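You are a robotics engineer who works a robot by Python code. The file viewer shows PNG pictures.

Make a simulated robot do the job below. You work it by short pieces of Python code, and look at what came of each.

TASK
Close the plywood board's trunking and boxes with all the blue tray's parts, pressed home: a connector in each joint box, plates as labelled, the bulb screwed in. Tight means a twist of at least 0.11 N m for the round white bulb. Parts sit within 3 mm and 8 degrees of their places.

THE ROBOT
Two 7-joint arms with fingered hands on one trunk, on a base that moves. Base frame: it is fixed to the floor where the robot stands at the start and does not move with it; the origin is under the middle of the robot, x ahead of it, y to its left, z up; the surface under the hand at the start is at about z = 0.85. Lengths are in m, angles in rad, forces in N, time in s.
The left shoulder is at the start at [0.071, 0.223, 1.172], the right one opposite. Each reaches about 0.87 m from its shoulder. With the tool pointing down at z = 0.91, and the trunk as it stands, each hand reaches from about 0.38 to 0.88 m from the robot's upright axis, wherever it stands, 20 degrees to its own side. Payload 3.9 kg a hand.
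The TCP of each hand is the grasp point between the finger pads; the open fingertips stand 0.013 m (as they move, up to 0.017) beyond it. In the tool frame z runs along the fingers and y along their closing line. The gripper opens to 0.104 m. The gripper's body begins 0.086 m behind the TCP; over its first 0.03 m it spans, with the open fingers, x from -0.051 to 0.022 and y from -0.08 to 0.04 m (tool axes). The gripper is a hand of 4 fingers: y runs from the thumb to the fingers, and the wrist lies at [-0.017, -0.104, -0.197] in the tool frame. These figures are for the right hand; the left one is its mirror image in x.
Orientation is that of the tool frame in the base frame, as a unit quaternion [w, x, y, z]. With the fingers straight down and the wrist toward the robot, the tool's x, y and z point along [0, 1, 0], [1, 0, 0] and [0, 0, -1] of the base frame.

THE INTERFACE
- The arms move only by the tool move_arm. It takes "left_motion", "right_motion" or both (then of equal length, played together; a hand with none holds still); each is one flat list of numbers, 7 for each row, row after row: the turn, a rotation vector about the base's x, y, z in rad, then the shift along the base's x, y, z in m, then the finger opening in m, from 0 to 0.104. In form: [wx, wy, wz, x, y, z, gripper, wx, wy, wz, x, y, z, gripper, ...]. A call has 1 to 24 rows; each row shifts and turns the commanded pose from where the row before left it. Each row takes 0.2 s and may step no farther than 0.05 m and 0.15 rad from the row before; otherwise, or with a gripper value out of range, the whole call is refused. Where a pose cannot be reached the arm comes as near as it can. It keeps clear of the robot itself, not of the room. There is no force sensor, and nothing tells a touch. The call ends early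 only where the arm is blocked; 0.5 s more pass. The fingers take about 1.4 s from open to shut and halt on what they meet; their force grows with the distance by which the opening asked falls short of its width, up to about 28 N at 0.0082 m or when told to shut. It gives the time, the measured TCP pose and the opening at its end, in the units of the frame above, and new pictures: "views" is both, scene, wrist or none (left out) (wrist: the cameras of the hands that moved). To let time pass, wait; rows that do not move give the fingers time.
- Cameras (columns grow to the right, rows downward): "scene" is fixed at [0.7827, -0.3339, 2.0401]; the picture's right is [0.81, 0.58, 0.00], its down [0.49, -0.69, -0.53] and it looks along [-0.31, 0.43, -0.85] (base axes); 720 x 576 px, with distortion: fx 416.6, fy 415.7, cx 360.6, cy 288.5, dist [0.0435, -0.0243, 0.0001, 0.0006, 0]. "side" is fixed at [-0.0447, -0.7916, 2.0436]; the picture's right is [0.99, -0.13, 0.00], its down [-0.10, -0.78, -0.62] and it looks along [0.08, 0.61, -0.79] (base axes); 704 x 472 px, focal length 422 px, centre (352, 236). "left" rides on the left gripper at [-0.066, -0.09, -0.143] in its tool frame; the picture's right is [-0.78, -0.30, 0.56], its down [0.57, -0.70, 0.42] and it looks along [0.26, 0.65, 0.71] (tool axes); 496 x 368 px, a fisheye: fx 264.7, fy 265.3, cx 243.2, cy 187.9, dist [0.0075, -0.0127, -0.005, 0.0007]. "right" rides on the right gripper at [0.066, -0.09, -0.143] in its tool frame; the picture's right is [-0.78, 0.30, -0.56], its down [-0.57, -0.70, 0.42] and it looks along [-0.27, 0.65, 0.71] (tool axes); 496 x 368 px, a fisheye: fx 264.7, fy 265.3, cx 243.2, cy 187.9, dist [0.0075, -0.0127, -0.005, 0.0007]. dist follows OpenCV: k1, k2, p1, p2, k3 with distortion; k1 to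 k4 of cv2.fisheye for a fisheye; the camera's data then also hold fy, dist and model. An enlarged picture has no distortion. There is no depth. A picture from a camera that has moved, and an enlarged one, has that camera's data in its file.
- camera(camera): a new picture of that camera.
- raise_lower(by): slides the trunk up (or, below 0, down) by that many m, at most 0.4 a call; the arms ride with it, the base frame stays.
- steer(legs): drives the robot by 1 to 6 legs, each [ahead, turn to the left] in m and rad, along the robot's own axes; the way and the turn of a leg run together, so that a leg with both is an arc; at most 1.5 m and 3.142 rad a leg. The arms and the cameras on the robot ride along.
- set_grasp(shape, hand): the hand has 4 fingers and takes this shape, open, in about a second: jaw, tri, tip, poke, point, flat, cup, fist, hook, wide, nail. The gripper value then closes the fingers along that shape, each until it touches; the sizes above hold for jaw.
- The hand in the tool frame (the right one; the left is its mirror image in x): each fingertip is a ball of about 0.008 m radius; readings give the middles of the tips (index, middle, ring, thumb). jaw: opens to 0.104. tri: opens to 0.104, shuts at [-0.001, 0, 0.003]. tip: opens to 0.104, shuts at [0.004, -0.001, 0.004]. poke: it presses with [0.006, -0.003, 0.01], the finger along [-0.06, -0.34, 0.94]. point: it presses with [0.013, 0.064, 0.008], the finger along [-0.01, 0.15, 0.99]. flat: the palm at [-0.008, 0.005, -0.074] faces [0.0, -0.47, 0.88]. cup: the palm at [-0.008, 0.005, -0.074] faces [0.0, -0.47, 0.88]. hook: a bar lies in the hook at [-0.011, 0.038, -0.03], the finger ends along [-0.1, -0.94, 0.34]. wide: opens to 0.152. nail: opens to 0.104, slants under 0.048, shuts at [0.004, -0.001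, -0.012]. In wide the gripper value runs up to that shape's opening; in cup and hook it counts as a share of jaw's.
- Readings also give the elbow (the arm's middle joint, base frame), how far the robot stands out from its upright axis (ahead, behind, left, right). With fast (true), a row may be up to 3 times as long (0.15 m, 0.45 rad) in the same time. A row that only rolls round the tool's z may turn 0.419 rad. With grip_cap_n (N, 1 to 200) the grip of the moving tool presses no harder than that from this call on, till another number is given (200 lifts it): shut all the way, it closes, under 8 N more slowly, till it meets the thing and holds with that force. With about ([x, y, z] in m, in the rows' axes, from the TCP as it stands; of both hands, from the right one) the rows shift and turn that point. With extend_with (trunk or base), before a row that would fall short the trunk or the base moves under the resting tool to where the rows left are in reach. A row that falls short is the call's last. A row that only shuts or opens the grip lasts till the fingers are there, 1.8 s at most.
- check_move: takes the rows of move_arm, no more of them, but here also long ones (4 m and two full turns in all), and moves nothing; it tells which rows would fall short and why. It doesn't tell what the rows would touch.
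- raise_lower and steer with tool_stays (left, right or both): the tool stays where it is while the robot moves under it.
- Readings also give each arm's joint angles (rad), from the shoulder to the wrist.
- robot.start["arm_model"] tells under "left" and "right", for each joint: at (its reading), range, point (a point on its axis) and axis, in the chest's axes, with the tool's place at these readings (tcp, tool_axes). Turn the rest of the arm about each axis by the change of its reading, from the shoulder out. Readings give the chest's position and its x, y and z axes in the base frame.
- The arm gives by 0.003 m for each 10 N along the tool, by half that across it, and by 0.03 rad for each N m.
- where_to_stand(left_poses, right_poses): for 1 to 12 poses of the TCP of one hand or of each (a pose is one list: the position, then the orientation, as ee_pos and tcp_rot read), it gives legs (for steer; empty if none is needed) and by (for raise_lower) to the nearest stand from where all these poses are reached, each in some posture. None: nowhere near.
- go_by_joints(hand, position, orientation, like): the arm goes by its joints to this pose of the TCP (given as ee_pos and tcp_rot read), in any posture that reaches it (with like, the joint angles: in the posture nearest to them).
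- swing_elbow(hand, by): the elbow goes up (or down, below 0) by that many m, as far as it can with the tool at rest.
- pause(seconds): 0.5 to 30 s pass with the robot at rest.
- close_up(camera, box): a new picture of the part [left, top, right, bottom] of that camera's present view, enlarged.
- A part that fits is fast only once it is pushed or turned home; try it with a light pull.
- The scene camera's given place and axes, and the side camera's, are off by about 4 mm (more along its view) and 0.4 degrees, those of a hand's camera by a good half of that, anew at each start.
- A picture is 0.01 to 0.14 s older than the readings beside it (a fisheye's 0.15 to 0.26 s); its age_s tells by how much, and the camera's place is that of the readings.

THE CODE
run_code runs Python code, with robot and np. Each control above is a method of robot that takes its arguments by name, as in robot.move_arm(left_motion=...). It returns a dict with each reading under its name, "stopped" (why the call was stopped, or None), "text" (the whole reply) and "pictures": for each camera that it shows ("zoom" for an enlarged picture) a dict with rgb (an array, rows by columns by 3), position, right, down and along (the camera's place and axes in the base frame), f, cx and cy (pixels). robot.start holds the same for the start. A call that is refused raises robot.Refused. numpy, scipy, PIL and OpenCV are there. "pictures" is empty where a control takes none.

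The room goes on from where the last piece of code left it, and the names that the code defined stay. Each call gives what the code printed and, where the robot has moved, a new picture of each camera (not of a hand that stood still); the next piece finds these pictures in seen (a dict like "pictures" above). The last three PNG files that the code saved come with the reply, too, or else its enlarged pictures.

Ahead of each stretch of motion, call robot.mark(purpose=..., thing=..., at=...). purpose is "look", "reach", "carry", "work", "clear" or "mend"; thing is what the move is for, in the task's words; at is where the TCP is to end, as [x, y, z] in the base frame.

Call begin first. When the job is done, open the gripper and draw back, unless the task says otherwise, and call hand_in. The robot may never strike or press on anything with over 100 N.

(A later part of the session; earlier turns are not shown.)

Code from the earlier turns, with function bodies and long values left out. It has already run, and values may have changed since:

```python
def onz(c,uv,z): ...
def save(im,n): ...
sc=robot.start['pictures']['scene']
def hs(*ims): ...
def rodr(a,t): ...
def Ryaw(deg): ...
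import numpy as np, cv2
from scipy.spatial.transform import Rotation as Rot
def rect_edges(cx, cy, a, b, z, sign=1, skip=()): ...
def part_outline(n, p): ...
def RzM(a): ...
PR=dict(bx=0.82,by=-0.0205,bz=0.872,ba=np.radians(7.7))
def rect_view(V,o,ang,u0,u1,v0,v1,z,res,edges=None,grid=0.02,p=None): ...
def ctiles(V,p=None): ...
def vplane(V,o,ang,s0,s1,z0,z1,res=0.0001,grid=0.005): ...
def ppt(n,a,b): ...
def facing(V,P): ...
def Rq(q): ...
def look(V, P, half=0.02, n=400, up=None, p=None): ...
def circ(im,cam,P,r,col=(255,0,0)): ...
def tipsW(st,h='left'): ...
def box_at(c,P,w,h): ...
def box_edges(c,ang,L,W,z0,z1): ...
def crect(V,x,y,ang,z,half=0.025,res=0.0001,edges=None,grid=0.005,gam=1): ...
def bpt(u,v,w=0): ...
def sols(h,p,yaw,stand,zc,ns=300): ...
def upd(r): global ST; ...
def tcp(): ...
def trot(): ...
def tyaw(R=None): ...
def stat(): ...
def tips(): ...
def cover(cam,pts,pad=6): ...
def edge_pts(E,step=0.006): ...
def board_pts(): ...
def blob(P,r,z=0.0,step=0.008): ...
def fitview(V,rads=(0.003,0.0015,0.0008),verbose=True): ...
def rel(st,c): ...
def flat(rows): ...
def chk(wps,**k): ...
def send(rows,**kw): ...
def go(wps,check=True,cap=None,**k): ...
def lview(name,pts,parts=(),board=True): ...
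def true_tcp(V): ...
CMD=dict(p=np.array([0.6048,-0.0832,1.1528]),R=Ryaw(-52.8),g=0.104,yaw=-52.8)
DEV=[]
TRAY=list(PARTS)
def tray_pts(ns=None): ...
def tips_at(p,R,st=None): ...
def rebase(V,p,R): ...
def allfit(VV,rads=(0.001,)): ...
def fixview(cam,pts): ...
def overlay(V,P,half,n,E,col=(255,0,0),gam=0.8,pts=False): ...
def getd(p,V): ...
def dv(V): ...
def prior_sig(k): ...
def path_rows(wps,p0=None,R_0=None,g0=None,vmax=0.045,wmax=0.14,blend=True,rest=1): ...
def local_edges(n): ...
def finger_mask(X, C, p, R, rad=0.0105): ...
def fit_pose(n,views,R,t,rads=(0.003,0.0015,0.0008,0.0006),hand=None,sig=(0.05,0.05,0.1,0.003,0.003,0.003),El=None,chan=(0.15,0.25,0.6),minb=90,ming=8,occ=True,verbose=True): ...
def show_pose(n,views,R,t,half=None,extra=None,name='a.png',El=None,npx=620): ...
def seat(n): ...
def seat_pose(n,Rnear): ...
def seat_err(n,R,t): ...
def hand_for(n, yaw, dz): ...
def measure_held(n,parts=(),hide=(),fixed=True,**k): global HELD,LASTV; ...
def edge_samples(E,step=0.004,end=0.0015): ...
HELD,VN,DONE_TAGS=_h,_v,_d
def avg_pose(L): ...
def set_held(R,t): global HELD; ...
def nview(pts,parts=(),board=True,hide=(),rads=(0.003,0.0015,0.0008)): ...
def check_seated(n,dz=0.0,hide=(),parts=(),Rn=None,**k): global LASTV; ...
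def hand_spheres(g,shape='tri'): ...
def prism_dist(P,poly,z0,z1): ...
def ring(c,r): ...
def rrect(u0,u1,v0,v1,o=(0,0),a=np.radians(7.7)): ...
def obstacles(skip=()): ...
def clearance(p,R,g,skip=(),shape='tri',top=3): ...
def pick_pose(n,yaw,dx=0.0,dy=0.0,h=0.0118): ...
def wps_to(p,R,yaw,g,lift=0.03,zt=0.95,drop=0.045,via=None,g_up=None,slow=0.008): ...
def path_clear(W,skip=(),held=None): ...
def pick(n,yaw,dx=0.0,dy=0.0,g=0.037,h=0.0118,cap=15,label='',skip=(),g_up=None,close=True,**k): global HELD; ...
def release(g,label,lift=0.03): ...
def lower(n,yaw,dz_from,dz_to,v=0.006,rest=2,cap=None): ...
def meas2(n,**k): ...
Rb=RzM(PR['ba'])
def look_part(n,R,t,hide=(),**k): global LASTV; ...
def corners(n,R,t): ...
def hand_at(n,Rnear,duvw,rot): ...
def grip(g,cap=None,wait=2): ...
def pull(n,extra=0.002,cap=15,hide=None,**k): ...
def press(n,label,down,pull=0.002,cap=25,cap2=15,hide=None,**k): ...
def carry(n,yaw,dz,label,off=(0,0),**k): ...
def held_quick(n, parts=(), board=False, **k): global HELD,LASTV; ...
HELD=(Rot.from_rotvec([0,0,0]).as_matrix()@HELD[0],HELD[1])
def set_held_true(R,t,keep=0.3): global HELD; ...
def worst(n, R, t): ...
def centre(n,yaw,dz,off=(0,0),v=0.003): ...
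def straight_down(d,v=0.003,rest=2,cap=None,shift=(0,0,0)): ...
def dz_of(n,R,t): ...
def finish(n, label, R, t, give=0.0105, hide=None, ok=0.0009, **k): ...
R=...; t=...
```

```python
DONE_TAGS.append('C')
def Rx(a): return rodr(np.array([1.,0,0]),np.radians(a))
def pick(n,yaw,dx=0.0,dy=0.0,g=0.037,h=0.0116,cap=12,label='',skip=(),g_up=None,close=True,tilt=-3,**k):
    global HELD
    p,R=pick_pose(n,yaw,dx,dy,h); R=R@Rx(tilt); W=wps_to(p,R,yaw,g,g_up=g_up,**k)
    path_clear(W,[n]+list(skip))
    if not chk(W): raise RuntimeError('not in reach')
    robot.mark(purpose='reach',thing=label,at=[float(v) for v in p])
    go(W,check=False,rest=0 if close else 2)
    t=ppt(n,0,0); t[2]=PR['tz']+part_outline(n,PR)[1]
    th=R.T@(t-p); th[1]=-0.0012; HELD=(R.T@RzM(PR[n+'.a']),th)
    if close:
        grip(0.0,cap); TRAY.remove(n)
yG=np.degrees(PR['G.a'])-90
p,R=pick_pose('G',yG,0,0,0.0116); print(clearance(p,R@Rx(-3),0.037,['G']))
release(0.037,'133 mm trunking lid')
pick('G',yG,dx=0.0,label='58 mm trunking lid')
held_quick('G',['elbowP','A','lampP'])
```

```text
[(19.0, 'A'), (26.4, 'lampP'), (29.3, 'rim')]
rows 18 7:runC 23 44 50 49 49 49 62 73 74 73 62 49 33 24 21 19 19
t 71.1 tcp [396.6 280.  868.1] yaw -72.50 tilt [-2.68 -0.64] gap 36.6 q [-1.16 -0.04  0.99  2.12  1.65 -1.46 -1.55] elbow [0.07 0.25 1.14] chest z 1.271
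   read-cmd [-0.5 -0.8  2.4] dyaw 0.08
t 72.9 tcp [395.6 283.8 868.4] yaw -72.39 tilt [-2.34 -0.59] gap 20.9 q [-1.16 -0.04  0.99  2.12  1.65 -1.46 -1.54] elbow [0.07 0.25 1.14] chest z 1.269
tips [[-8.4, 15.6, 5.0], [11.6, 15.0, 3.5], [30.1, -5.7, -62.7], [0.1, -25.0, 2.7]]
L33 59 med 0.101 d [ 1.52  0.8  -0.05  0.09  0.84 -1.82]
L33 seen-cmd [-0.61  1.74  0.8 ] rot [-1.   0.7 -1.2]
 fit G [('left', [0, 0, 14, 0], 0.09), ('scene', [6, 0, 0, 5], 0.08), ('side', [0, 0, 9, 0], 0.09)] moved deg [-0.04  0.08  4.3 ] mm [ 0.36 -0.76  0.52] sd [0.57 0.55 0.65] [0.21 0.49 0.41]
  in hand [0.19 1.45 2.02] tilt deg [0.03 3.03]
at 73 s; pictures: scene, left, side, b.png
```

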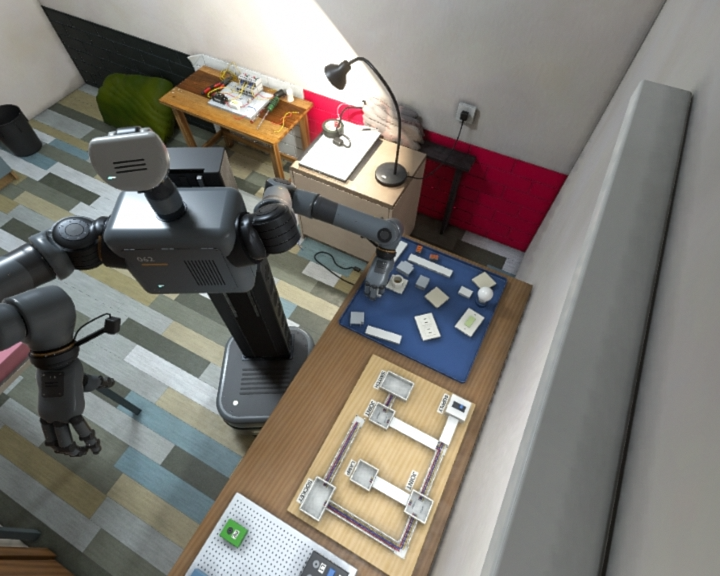

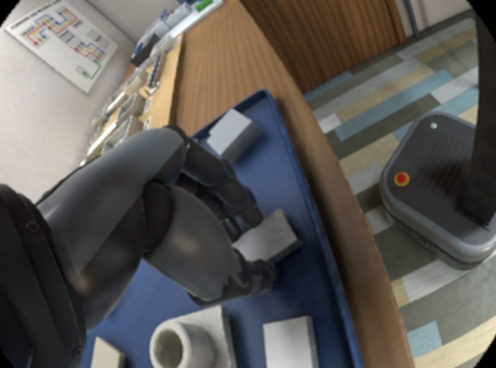

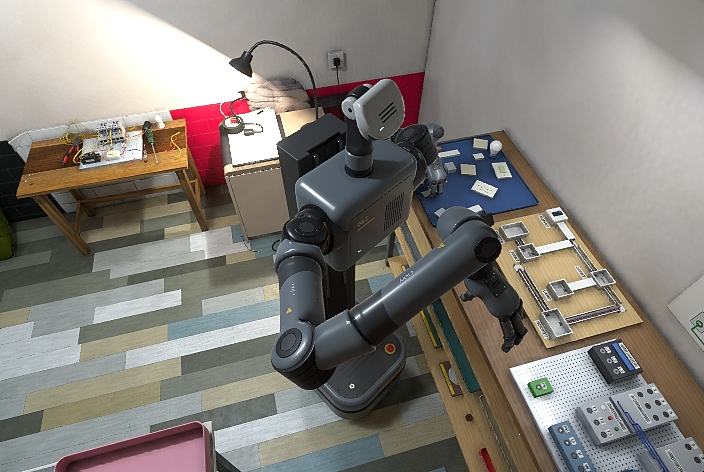

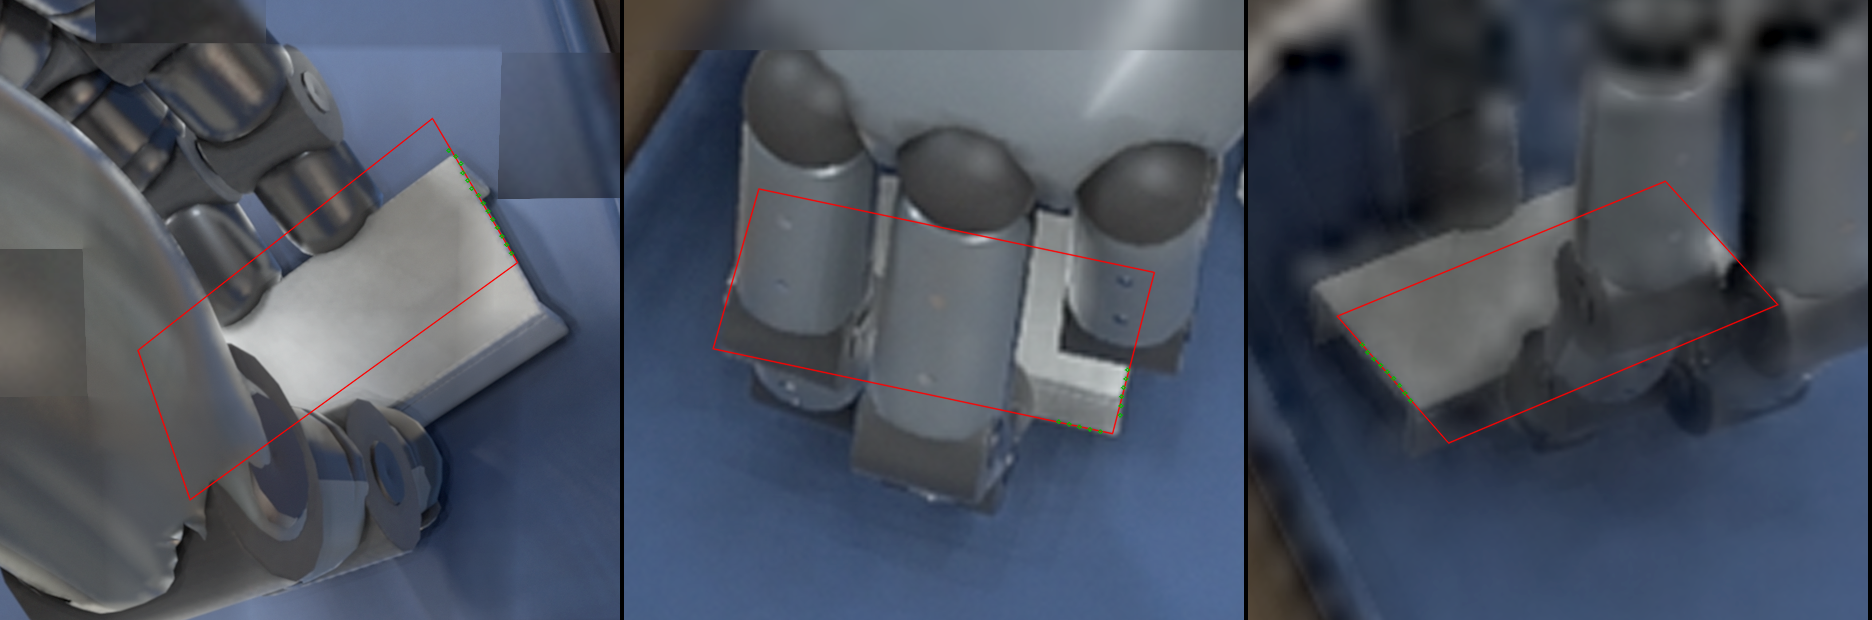

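```python
Rn=Ryaw(yG); pn=CMD['p'].copy(); pn[2]=PR['tz']+0.0122
robot.mark(purpose='reach',thing='58 mm trunking lid',at=list(map(float,pn)))
go([(pn+Rn@[0,-0.002,0],Rn,0.0,0.003)],rest=2,blend=False,wmax=0.05); tips()
HELD=(Rn.T@RzM(PR['G.a']),np.array([0,-0.004,0.003]))
held_quick('G',['elbowP','A','lampP'],rads=(0.004,0.002,0.001,0.0006),minb=60)
```

```text
t 73.8 tcp [395.9 282.9 867.2] yaw -72.51 tilt [0.1  0.13] gap 20.8 q [-1.17 -0.04  0.97  2.15  1.6  -1.45 -1.52] elbow [0.06 0.25 1.14] chest z 1.269
   read-cmd [-0.6  0.2  0.9] dyaw 0.07
tips [[-8.4, 15.7, 4.4], [11.9, 15.1, 3.3], [30.3, -4.6, -64.0], [0.1, -23.2, 3.0]]
L34 59 med 0.050 d [ 1.32 -1.88 -2.27  0.6  -0.03 -0.49]
L34 seen-cmd [-0.73  0.26  0.02] rot [-2.7 -0.3  1.7]
 fit G [('left', [0, 12, 17, 9], 0.05), ('scene', [2, 0, 1, 6], 0.09), ('side', [0, 17, 13, 7], 0.09)] moved deg [-0.32  0.22  2.94] mm [-0.7   0.53  0.62] sd [0.32 0.34 0.25] [0.08 0.08 0.14]
  in hand [ 0.12 -4.25  2.39] tilt deg [ 0.27 -0.09]
at 74 s; pictures: scene, side, b.png
```

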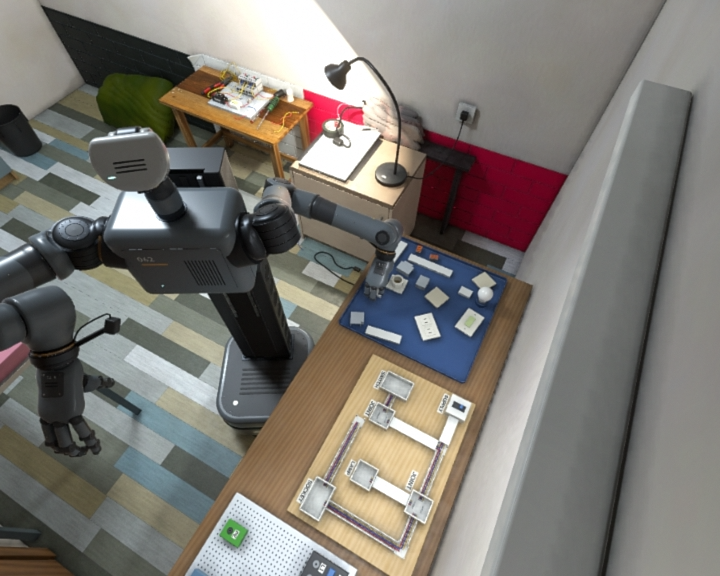

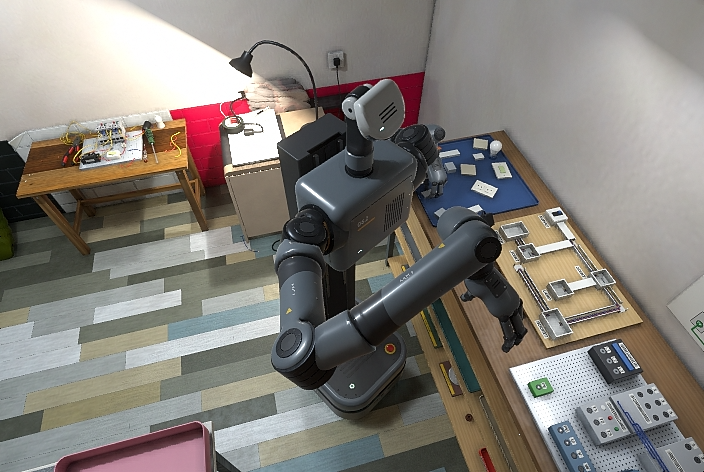

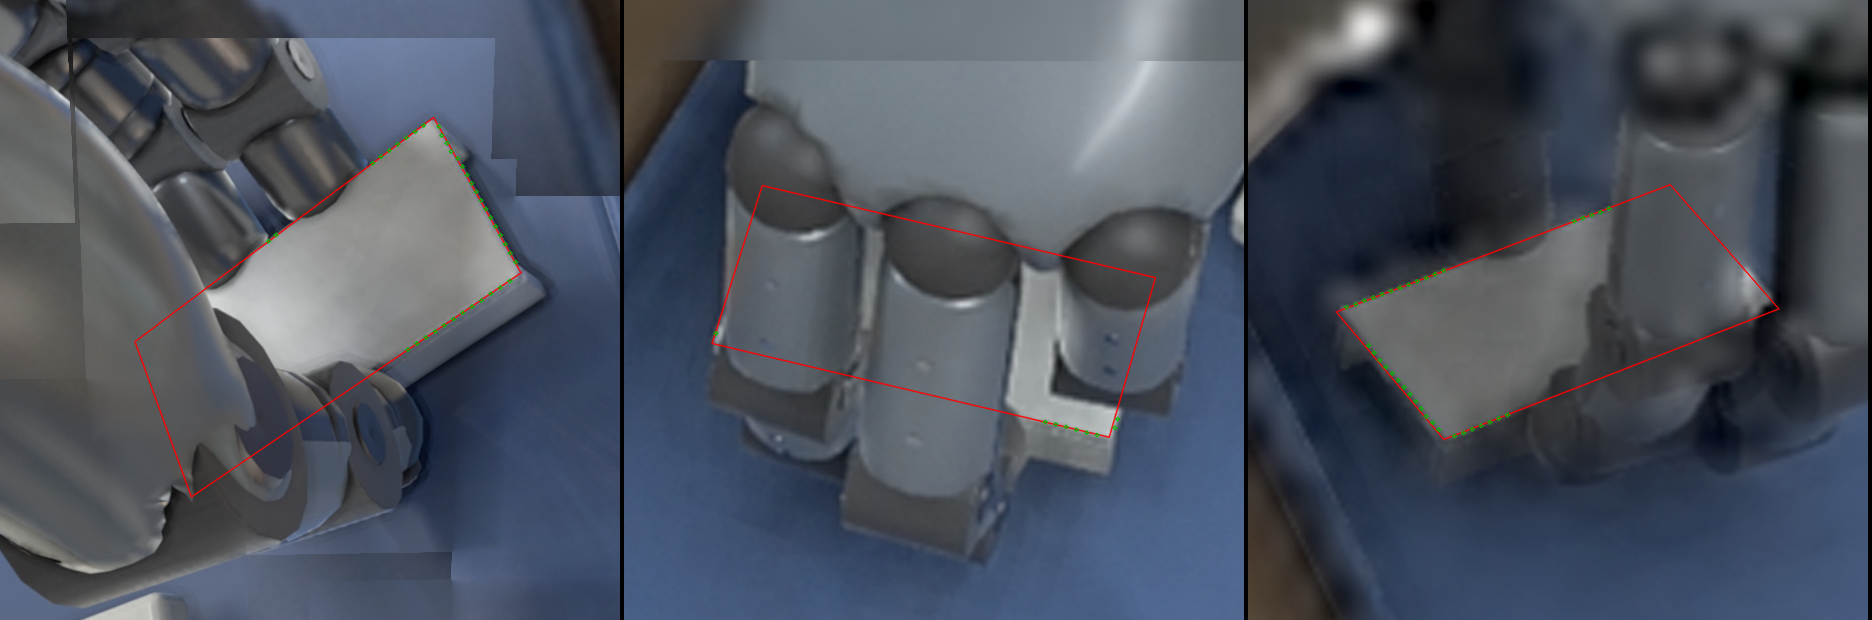

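```python
HELD=(HELD[0],HELD[1]+[0,0.001,0.0005])
carry('G',7.7,0.0145,'58 mm trunking lid',off=(0,-0.0045))
R,t,R2,t2=meas2('G',hide=['G']); worst('G',R,t); tips()
```

```text
rows 23 11:rim 20 47 55 66 69 71 58 48 47 47 48 48 57 52 51 44 35 21 8:J2 5:J2 4:runA 4:runA
t 79.1 tcp [ 861.6 -236.1  894.6] yaw 4.94 tilt [0.15 0.17] gap 0.2 q [ 0.61  0.49  0.01  0.92 -0.08 -1.2   0.98] elbow [ 0.47 -0.03  1.08] chest z 1.270
   read-cmd [ 0.8  0.3 -2.3] dyaw 0.09
L35 226 med 0.041 d [-0.42  0.53 -2.95 -0.06  1.48  0.85]
L35 seen-cmd [-0.56  1.07 -1.19] rot [-2.1 -0.3  2.1]
 fit G [('left', [0, 13, 0, 0], 0.11), ('scene', [0, 7, 3, 0], 0.09), ('side', [8, 0, 1, 0], 0.06)] moved deg [ 0.35 -0.56 -1.15] mm [ 3.1   2.05 -4.01] sd [0.76 2.61 0.5 ] [0.23 0.23 0.56]
  in hand [ 2.98 -0.45  8.11] tilt deg [ 0.1  -0.69]
  G off seat (u,v,w) mm [ 2.93 -1.76  9.29] rot (u,v,w) deg [ 0.14 -0.61 -1.03]
  G off seat (u,v,w) mm [ 3.52 -1.51  8.81] rot (u,v,w) deg [-0.2  -0.81 -2.33]
  bottom corner errors u 2.52..3.56 v -1.98..-1.48 w 9.1..9.5
tips [[-7.6, 4.3, 3.7], [10.8, 2.2, 2.2], [30.1, -6.9, -61.7], [-0.2, -5.5, 2.1]]
at 79 s; pictures: scene, left, side, a.png
```

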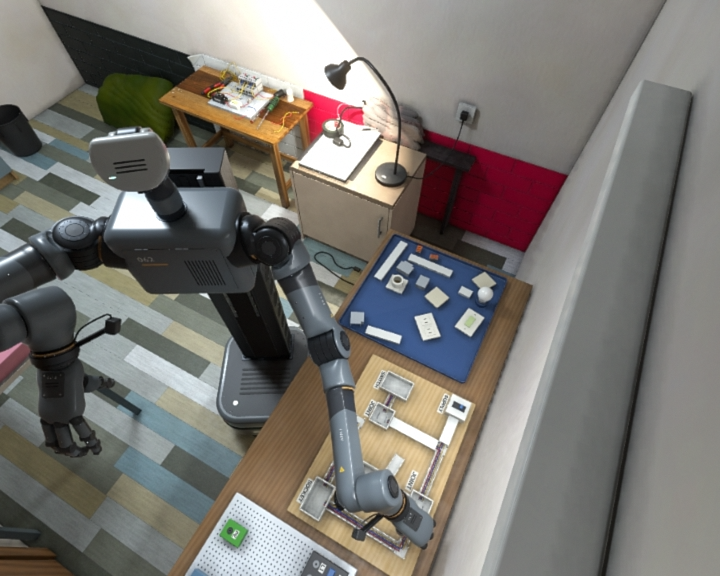

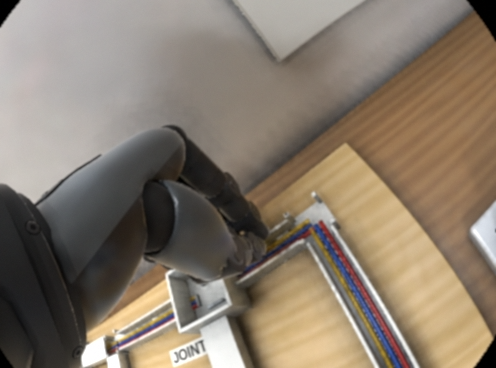

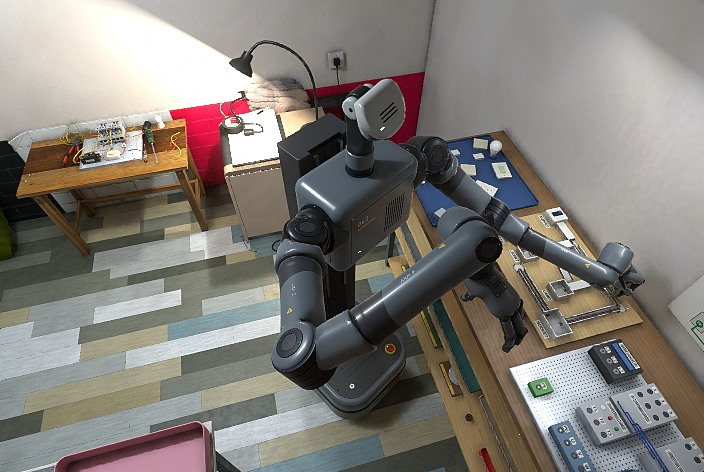

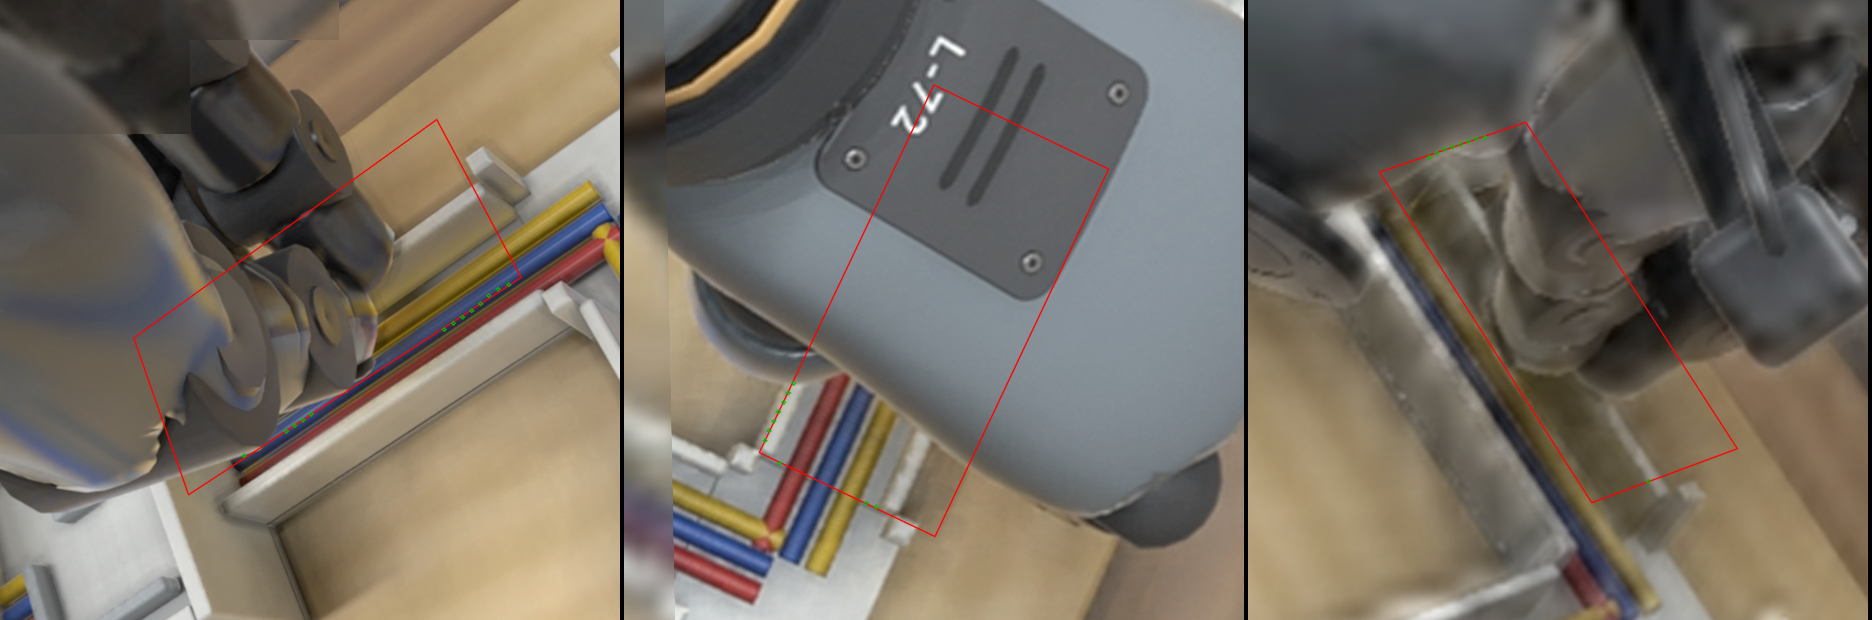

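```python
P=onz(sc,(395,465),0.87); print(P, Rb.T@(P-bpt(0,0)))
Ws=fixview('scene',blob(P,0.08)); Wd=fixview('side',blob(P,0.08)); Wl=nview(np.concatenate([board_pts(),blob(P,0.06)]))
save(hs(*[rect_view(W,(PR['bx'],PR['by']),PR['ba'],-0.19,-0.01,-0.17,-0.01,0.87,0.00028,None,0.02) for W in(Ws,Wd,Wl)]),'a.png')
```

```text
[ 0.7426 -0.1241  0.87  ] [-0.0988 -0.0904  0.0063]
L36 254 med 0.038 d [-0.6   0.68 -2.83 -0.04  1.5   0.86]
L36 seen-cmd [-0.57  1.07 -1.21] rot [-2.1 -0.1  2.1]
at 79 s; pictures: a.png
```

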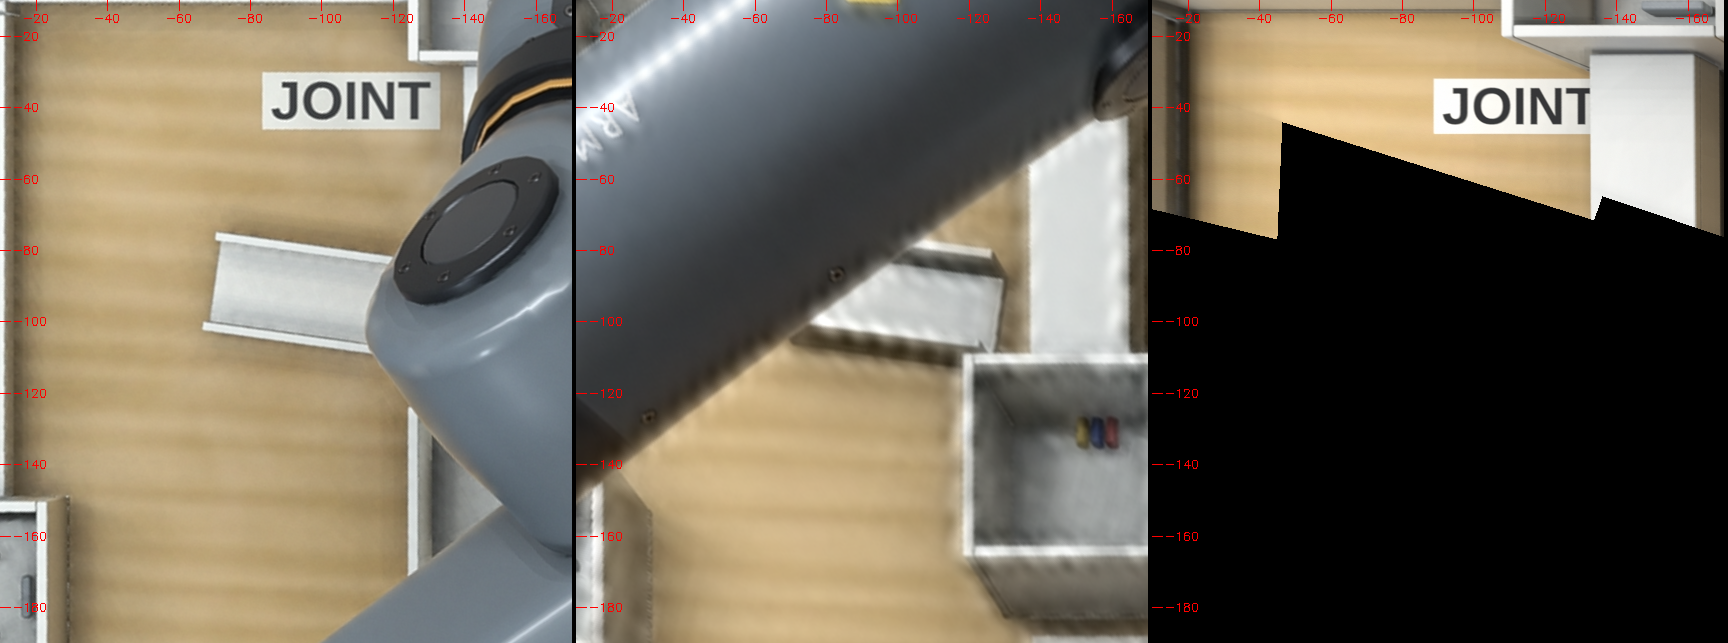

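```python
def inv_edges(n):
    L=PR['L'+n]/2; w=PR['wl']/2; E=[]
    for s in(-1,1): E+=rect_edges(0,s*(w-0.00115),L,0.00115,0,1,(0,1))
    E+=[[[s*L,-w+0.003,-0.008],[s*L,w-0.003,-0.008],[-s,0,0]] for s in(-1,1)]
    return np.array(E,float)
Rg=RzM(PR['ba']+np.radians(82)); tg=bpt(-0.0925,-0.0965,0.01)
Rg,tg=fit_pose('G',[Ws,Wd],Rg,tg,El=inv_edges('G'),sig=(0.003,0.003,0.1,0.003,0.003,0.0003),rads=(0.002,0.001,0.0006),minb=140)
print(Rb.T@(tg-bpt(0,0))*1e3,np.degrees(np.arctan2(Rg[1,0],Rg[0,0])))
yg=np.degrees(np.arctan2(Rg[1,0],Rg[0,0]))-90
ph=tg+Ryaw(yg)@[-0.012,0,0]+[0,0,0.05]
robot.mark(purpose='mend',thing='58 mm trunking lid, dropped upside down on the board',at=list(map(float,ph-[0,0,0.05])))
W=[(CMD['p']+[0,0,0.035],CMD['yaw'],0.0,0.03),(ph+[0,0,0.015],yg,0.0),(ph,yg,0.0)]
go(W,rest=0)
r=upd(robot.set_grasp(shape='nail',hand='left')); CMD['g']=0.104; stat(); tips()
grip(0.0375,5,wait=1)
V=nview(np.concatenate([board_pts(),blob(CMD['p'],0.04),blob(tg,0.04)]))
p,R=true_tcp(V); Tp=tips_at(p,R); ims=[]
Ws=fixview('scene',blob(p,0.07,-0.05)); Wd=fixview('side',blob(p,0.07,-0.05))
for W in (V,Ws,Wd):
    im,cam=look(W,p+[0,0,0.0],0.065,660)
    for Q in Tp[[0,3]]: circ(im,cam,Q,0.008)
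    ims.append((255*(im/255)**0.7).astype(np.uint8))
save(hs(*ims),'a.png')
```

```text
fit G [('scene', [33, 33, 31, 31, 0, 13], 0.11), ('side', [14, 13, 31, 22, 13, 0], 0.05)] moved deg [-0.09  0.02  0.09] mm [ 0.17 -1.39  0.29] sd [0.16 0.16 0.13] [0.04 0.11 0.11]
[-92.5192 -97.8993  10.2902] 89.78367409355783
t 80.8 tcp [ 748.6 -141.   923.7] yaw -0.08 tilt [-0.16 -0.32] gap 0.2 q [ 0.09  0.42  0.14  1.76 -0.07 -1.46  0.84] elbow [0.39 0.09 1.01] chest z 1.270
   read-cmd [-1.2  1.7 -0.3] dyaw 0.14
t 81.7 tcp [ 748.5 -140.9  923.7] yaw -0.08 tilt [-0.08 -0.24] gap 96.4 q [ 0.09  0.42  0.14  1.76 -0.07 -1.46  0.84] elbow [0.39 0.09 1.01] chest z 1.270
tips [[-12.1, 57.4, 2.7], [11.3, -4.0, -45.4], [29.7, -7.4, -54.8], [-0.2, -57.3, 2.1]]
t 83.6 tcp [ 748.6 -140.9  923.6] yaw -0.08 tilt [-0.08 -0.24] gap 37.5 q [ 0.09  0.42  0.14  1.76 -0.07 -1.46  0.84] elbow [0.39 0.09 1.01] chest z 1.270
tips [[-10.0, 26.4, -12.0], [11.3, -4.0, -45.4], [30.3, -6.8, -54.3], [0.1, -26.9, -12.5]]
L37 514 med 0.040 d [ 0.14 -4.32 -4.17 -0.05  1.82 -0.58]
L37 seen-cmd [-1.62  0.93 -0.34] rot [ 0.3 -3.7  4.7]
at 84 s; pictures: scene, left, side, a.png
```

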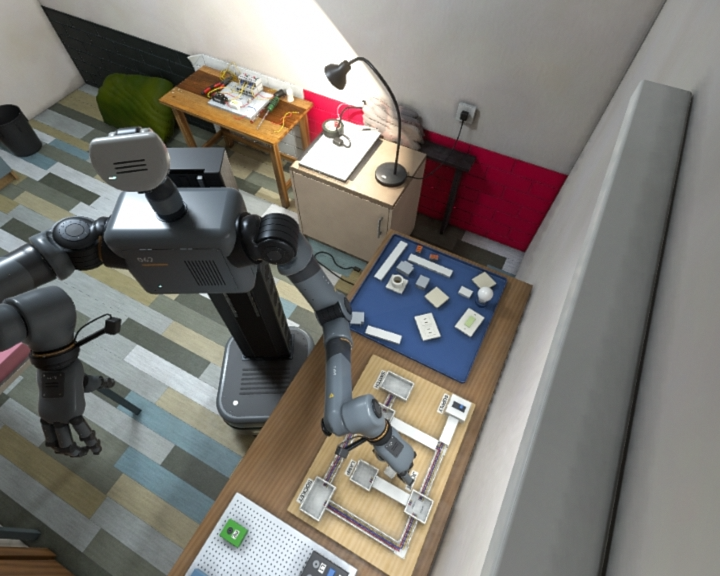

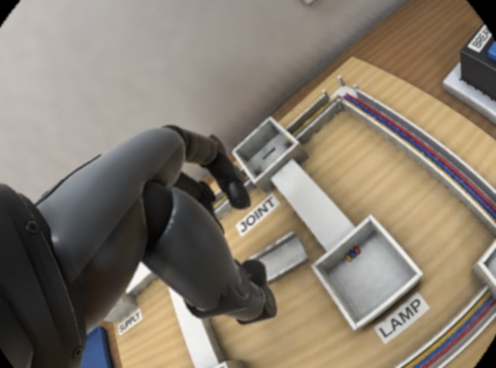

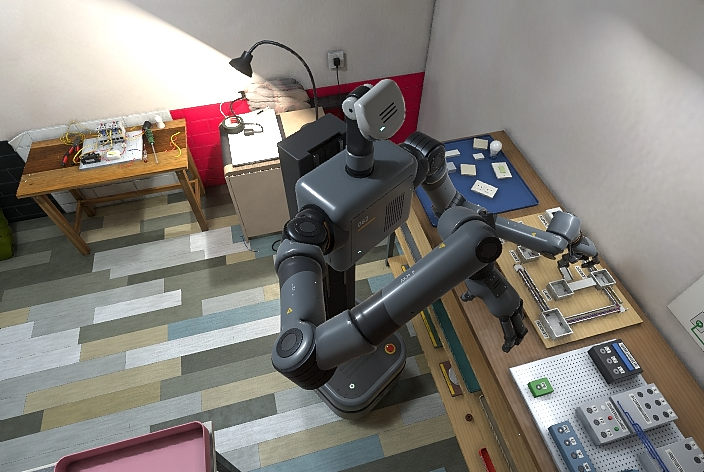

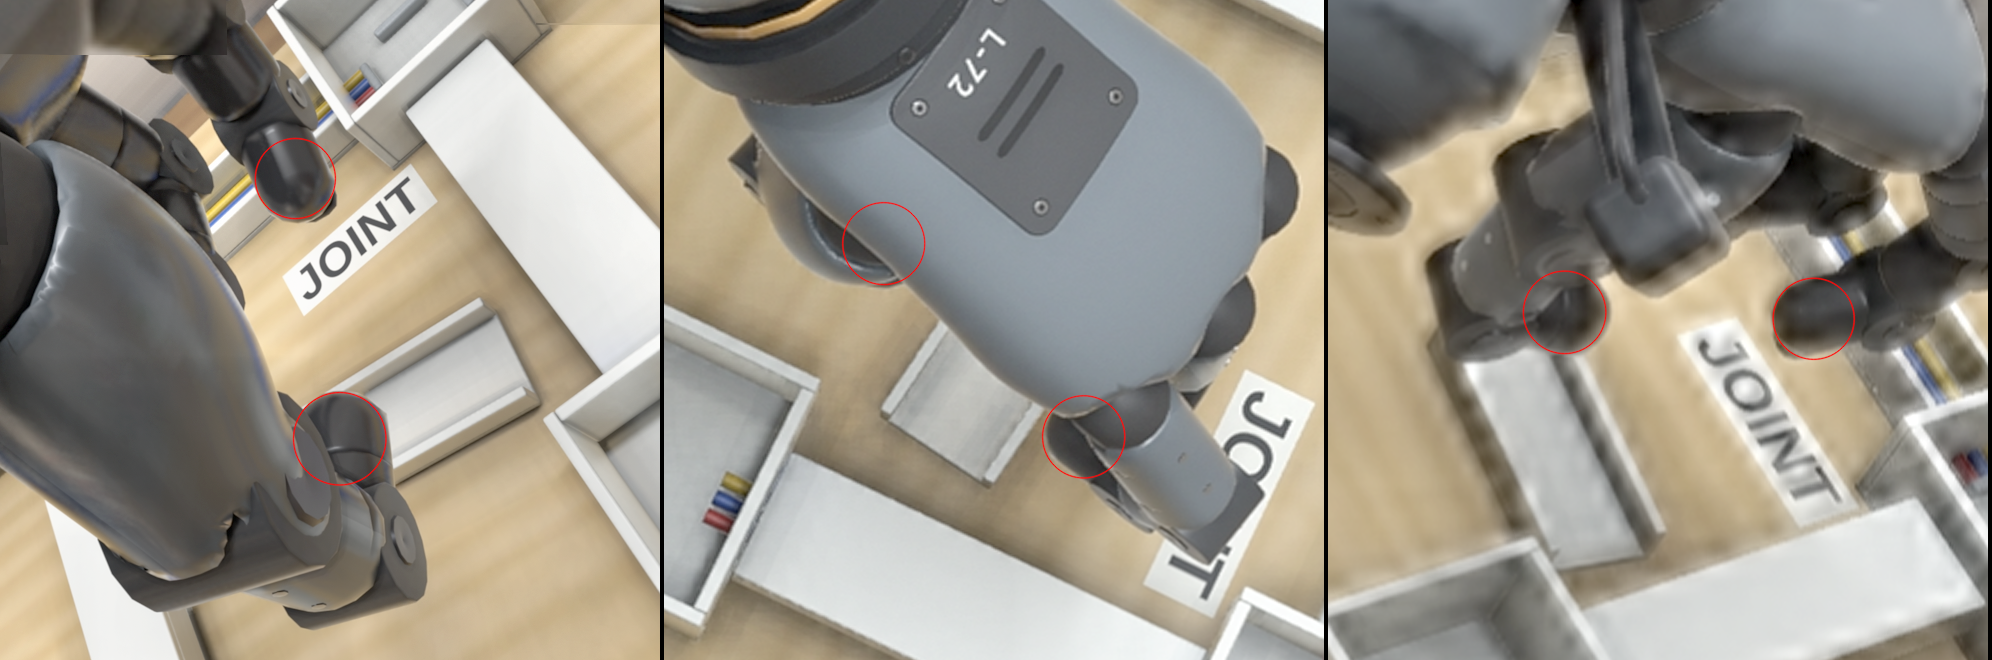

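```python
Rg,tg=fit_pose('G',[V,Ws,Wd],Rg,tg,El=inv_edges('G'),hand=(p,R),sig=(0.003,0.003,0.1,0.003,0.003,0.0003),rads=(0.001,0.0006),minb=140)
print(Rb.T@(tg-bpt(0,0))*1e3)
PINCH=np.array([-0.0045,-0.0003,-0.0122])
ax=Rg[:,0]*np.sign(Rg[1,0]); yn=np.degrees(np.arctan2(ax[1],ax[0]))-90+10
pc=tg-ax*0.0145; pc[2]=PR['bz']+0.0082
Rn=Ryaw(yn); pn=pc-Rn@PINCH+np.array([0.0012,-0.0008,0]); print(pn,yn)
go([(pn+[0,0,0.02],yn,0.0375,0.02),(pn,yn,0.0375,0.007)],rest=1)
grip(0.0,5)
def look3(P,half=0.05,name='a.png',circles=(0,3),E=None,gam=0.8,npx=660):
    global LASTV
    pts=np.concatenate([blob(P,half*0.8),blob(CMD['p'],0.02,0.03)])
    V=nview(np.concatenate([board_pts(),pts]),hide=HIDE)
    p,R=true_tcp(V); Tp=tips_at(p,R); LASTV=[V,fixview('scene',pts),fixview('side',pts)]; ims=[]
    for W in LASTV:
        im=overlay(W,P,half,npx,[] if E is None else E,gam=gam); _,cam=look(W,P,half,npx)
        for Q in Tp[list(circles)]: circ(im,cam,Q,0.008)
        ims.append(im)
    save(hs(*ims),name); print('tips w',[(Rb.T@(q-bpt(0,0))*1e3).round(1).tolist() for q in Tp[list(circles)]])
HIDE=[]
look3(pc,0.05,'b.png')
go([(CMD['p']+[0,0,0.024],CMD['R'],0.0,0.008)],rest=2,blend=False); tips()
look3(pc+[0,0,0.02],0.05,'a.png')
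```

```text
fit G [('left', [23, 24, 22, 21, 13, 0], 0.02), ('scene', [9, 9, 11, 11, 13, 0], 0.05), ('side', [26, 26, 30, 18, 2, 0], 0.06)] moved deg [-0.    0.01 -0.05] mm [0.01 0.17 0.06] sd [0.16 0.14 0.15] [0.07 0.06 0.12]
[-92.4827 -97.7302  10.3472]
[ 0.7505 -0.1414  0.8597] 9.738275579655934
t 85.4 tcp [ 751.  -140.2  860.3] yaw 9.82 tilt [0. 0.] gap 37.7 q [ 0.1   0.37  0.09  1.58 -0.2  -1.38  1.06] elbow [0.38 0.08 1.01] chest z 1.270
   read-cmd [0.5 1.2 0.6] dyaw 0.08
t 87.1 tcp [ 750.9 -140.1  860.3] yaw 9.82 tilt [0.07 0.09] gap 22.6 q [ 0.1   0.37  0.09  1.58 -0.2  -1.38  1.06] elbow [0.38 0.08 1.01] chest z 1.270
tips [[-8.7, 17.9, -10.5], [10.6, -2.8, -53.4], [29.8, -7.2, -62.4], [-0.5, -20.6, -13.0]]
L38 458 med 0.040 d [-1.89 -0.79 -1.92 -0.99  0.54  0.19]
L38 seen-cmd [-0.15  1.11  0.19] rot [-0.2  0.5  2.8]
tips w [[-75.0, -115.4, 6.7], [-113.8, -108.7, 9.2]]
t 88.3 tcp [ 751.7 -139.9  883.9] yaw 9.82 tilt [0.07 0.09] gap 22.5 q [ 0.11  0.38  0.11  1.63 -0.18 -1.44  1.03] elbow [0.38 0.07 1.01] chest z 1.270
   read-cmd [1.2 1.5 0.2] dyaw 0.08
tips [[-8.7, 17.9, -10.5], [10.8, -3.0, -54.8], [29.7, -6.3, -63.1], [-0.5, -20.6, -13.0]]
L39 498 med 0.043 d [-1.64 -1.01 -1.21 -0.45  0.77  0.72]
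L39 seen-cmd [-0.1   0.98 -0.59] rot [0.3 0.4 2.2]
tips w [[-75.0, -115.6, 29.9], [-113.8, -108.8, 32.4]]
at 88 s; pictures: scene, left, side, b.png, a.png
```

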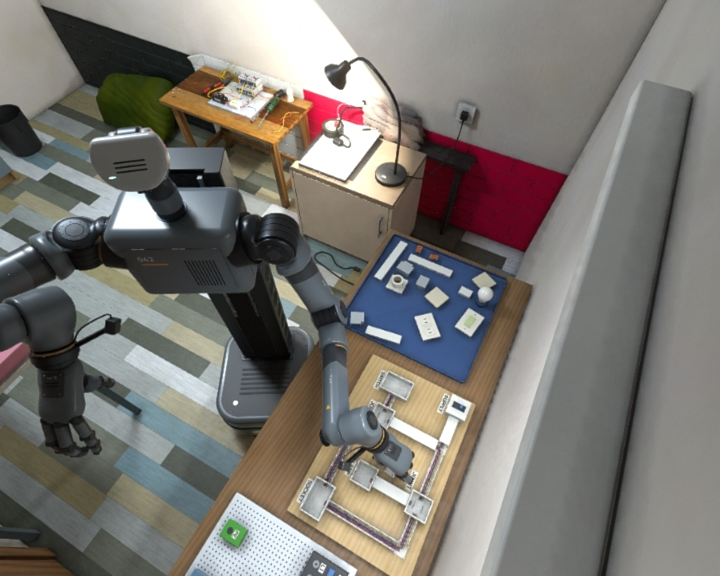

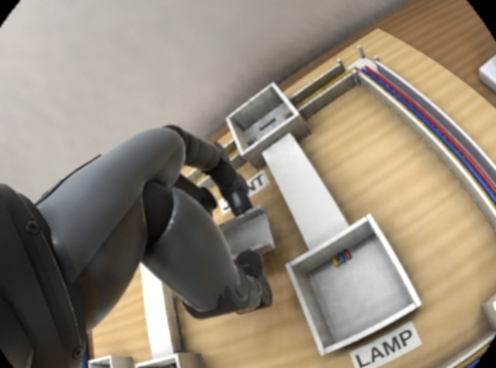

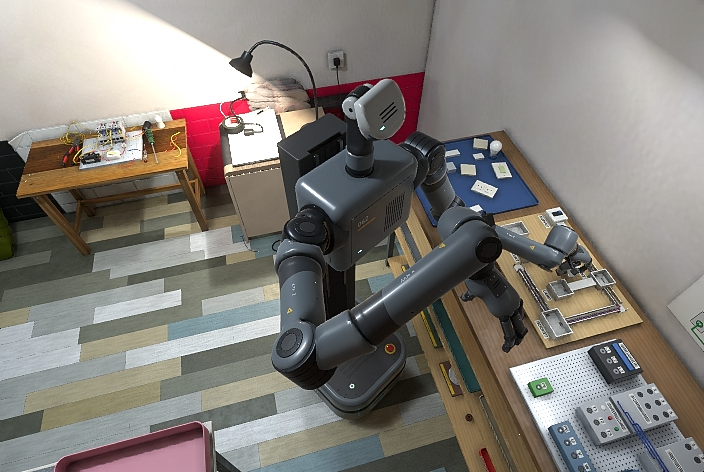

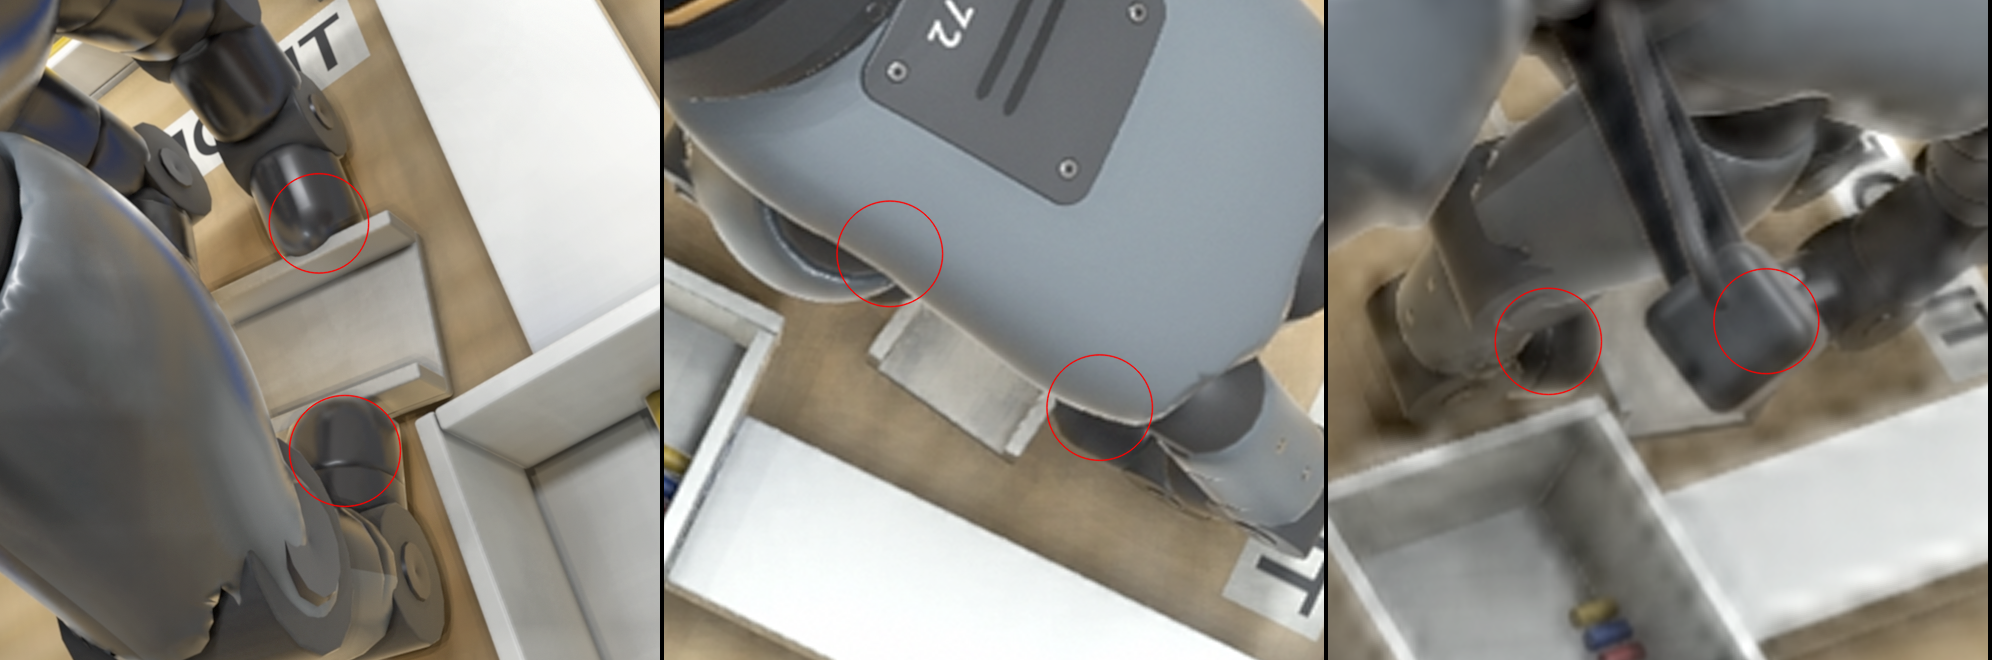

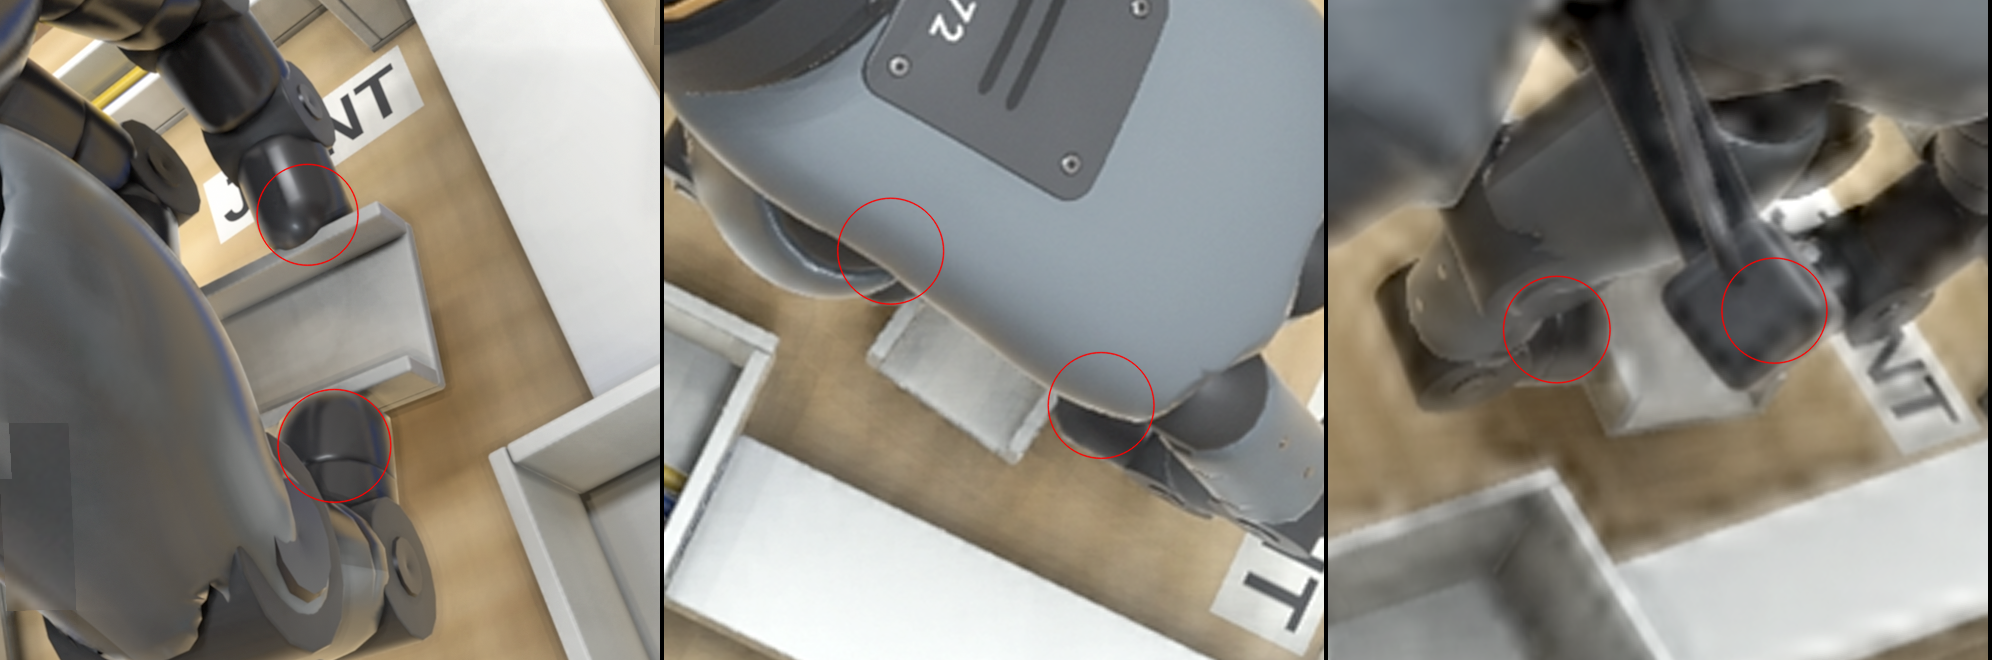

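```python
hand=true_tcp(LASTV[0])
if Rg[1,0]<0: Rg=Rg@RzM(np.pi)
Ri,ti=fit_pose('G',LASTV,Rg,tg+[0,0,0.0232],El=inv_edges('G'),hand=None,sig=(0.1,0.1,0.1,0.003,0.003,0.003),rads=(0.002,0.001,0.0006),minb=120)
show_pose('G',LASTV,Ri,ti,El=inv_edges('G'))
HELD=(hand[1].T@Ri,hand[1].T@(ti-hand[0])); print(HELD, np.degrees(np.arcsin(Ri[2,:2])))
BODY=np.array([[33,22,-68,12],[35,5,-95,17],[30,-25,-125,20],[17,-60,-140,38],[17,-104,-197,48],[33,22,-36,10],[31,2,-40,9],[11,22,-34,10],[-66,-90,-143,22],[-8,-10,-100,22]])*1e-3
def body_clear(p,R,extra=(),skip=()):
    S=np.vstack([BODY]+list(extra)); P=p+S[:,:3]@R.T; out=[]
    O=obstacles(skip)+[('board',rrect(-0.283,0.041,-0.311,0.156,(PR['bx'],PR['by']),PR['ba']),0.8,PR['bz']),('table',rrect(0.36,1,-1,0.5),0.5,0.852)]
    for n,poly,z0,z1 in O:
        d=prism_dist(P,poly,z0,z1)-S[:,3]; out.append((round(float(d.min())*1e3,1),n,int(d.argmin())))
    return sorted(out)[:3]
NAIL=np.array([[-9,18,-11,8],[-9,32,-13,9],[-9,40,-38,10],[-0.5,-21,-13,8],[0,-42,-14,10.5],[0,-52,-45,14]])*1e-3
def lean_pose(th,u,dz=0.0005,yawb=0):
    c,s=np.cos(np.radians(th)),np.sin(np.radians(th)); x=np.array([0,c,-s]); z=np.array([0,s,c]); Rl=np.stack([x,np.cross(z,x),z],1)
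    base=np.array([u,PR['vJ']+PR['S']/2+PR['hb']/np.tan(np.radians(th))+0.0007,dz]); o=base-x*PR['LG']/2+z*0.01
    Rw=Rb@Rl; tw=bpt(*o); R=Rw@HELD[0].T; return tw-R@HELD[1],R
for th in(55,60,65):
    for u in(-0.151,-0.138):
        p,R=lean_pose(th,u); print(th,u,body_clear(p,R,[NAIL]))
```

```text
fit G [('left', [12, 7, 7, 9, 13, 0], 0.03), ('scene', [7, 7, 7, 6, 13, 0], 0.05), ('side', [0, 0, 8, 5, 12, 0], 0.15)] moved deg [-0.55  0.65 -0.87] mm [ 0.53 -0.15 -0.38] sd [0.96 0.35 0.5 ] [0.21 0.11 0.41]
(array([[ 0.9816,  0.1908,  0.0092],
       [ 0.1907, -0.9816,  0.0133],
       [ 0.0116, -0.0113, -0.9999]]), array([ 0.0096,  0.0016, -0.0138])) [-0.6457  0.6729]
55 -0.151 [(6.3, 'lamp', 11), (11.1, 'board', 5), (14.6, 'J1', 1)]
55 -0.138 [(7.1, 'lamp', 13), (11.1, 'board', 5), (15.8, 'J1', 1)]
60 -0.151 [(7.5, 'lamp', 11), (7.9, 'J1', 1), (8.8, 'board', 5)]
60 -0.138 [(8.5, 'lamp', 13), (8.8, 'board', 5), (9.4, 'J1', 1)]
65 -0.151 [(1.0, 'J1', 1), (6.4, 'board', 5), (8.5, 'lamp', 11)]
65 -0.138 [(3.0, 'J1', 1), (6.4, 'board', 5), (9.6, 'lamp', 13)]
at 88 s; pictures: a.png
```

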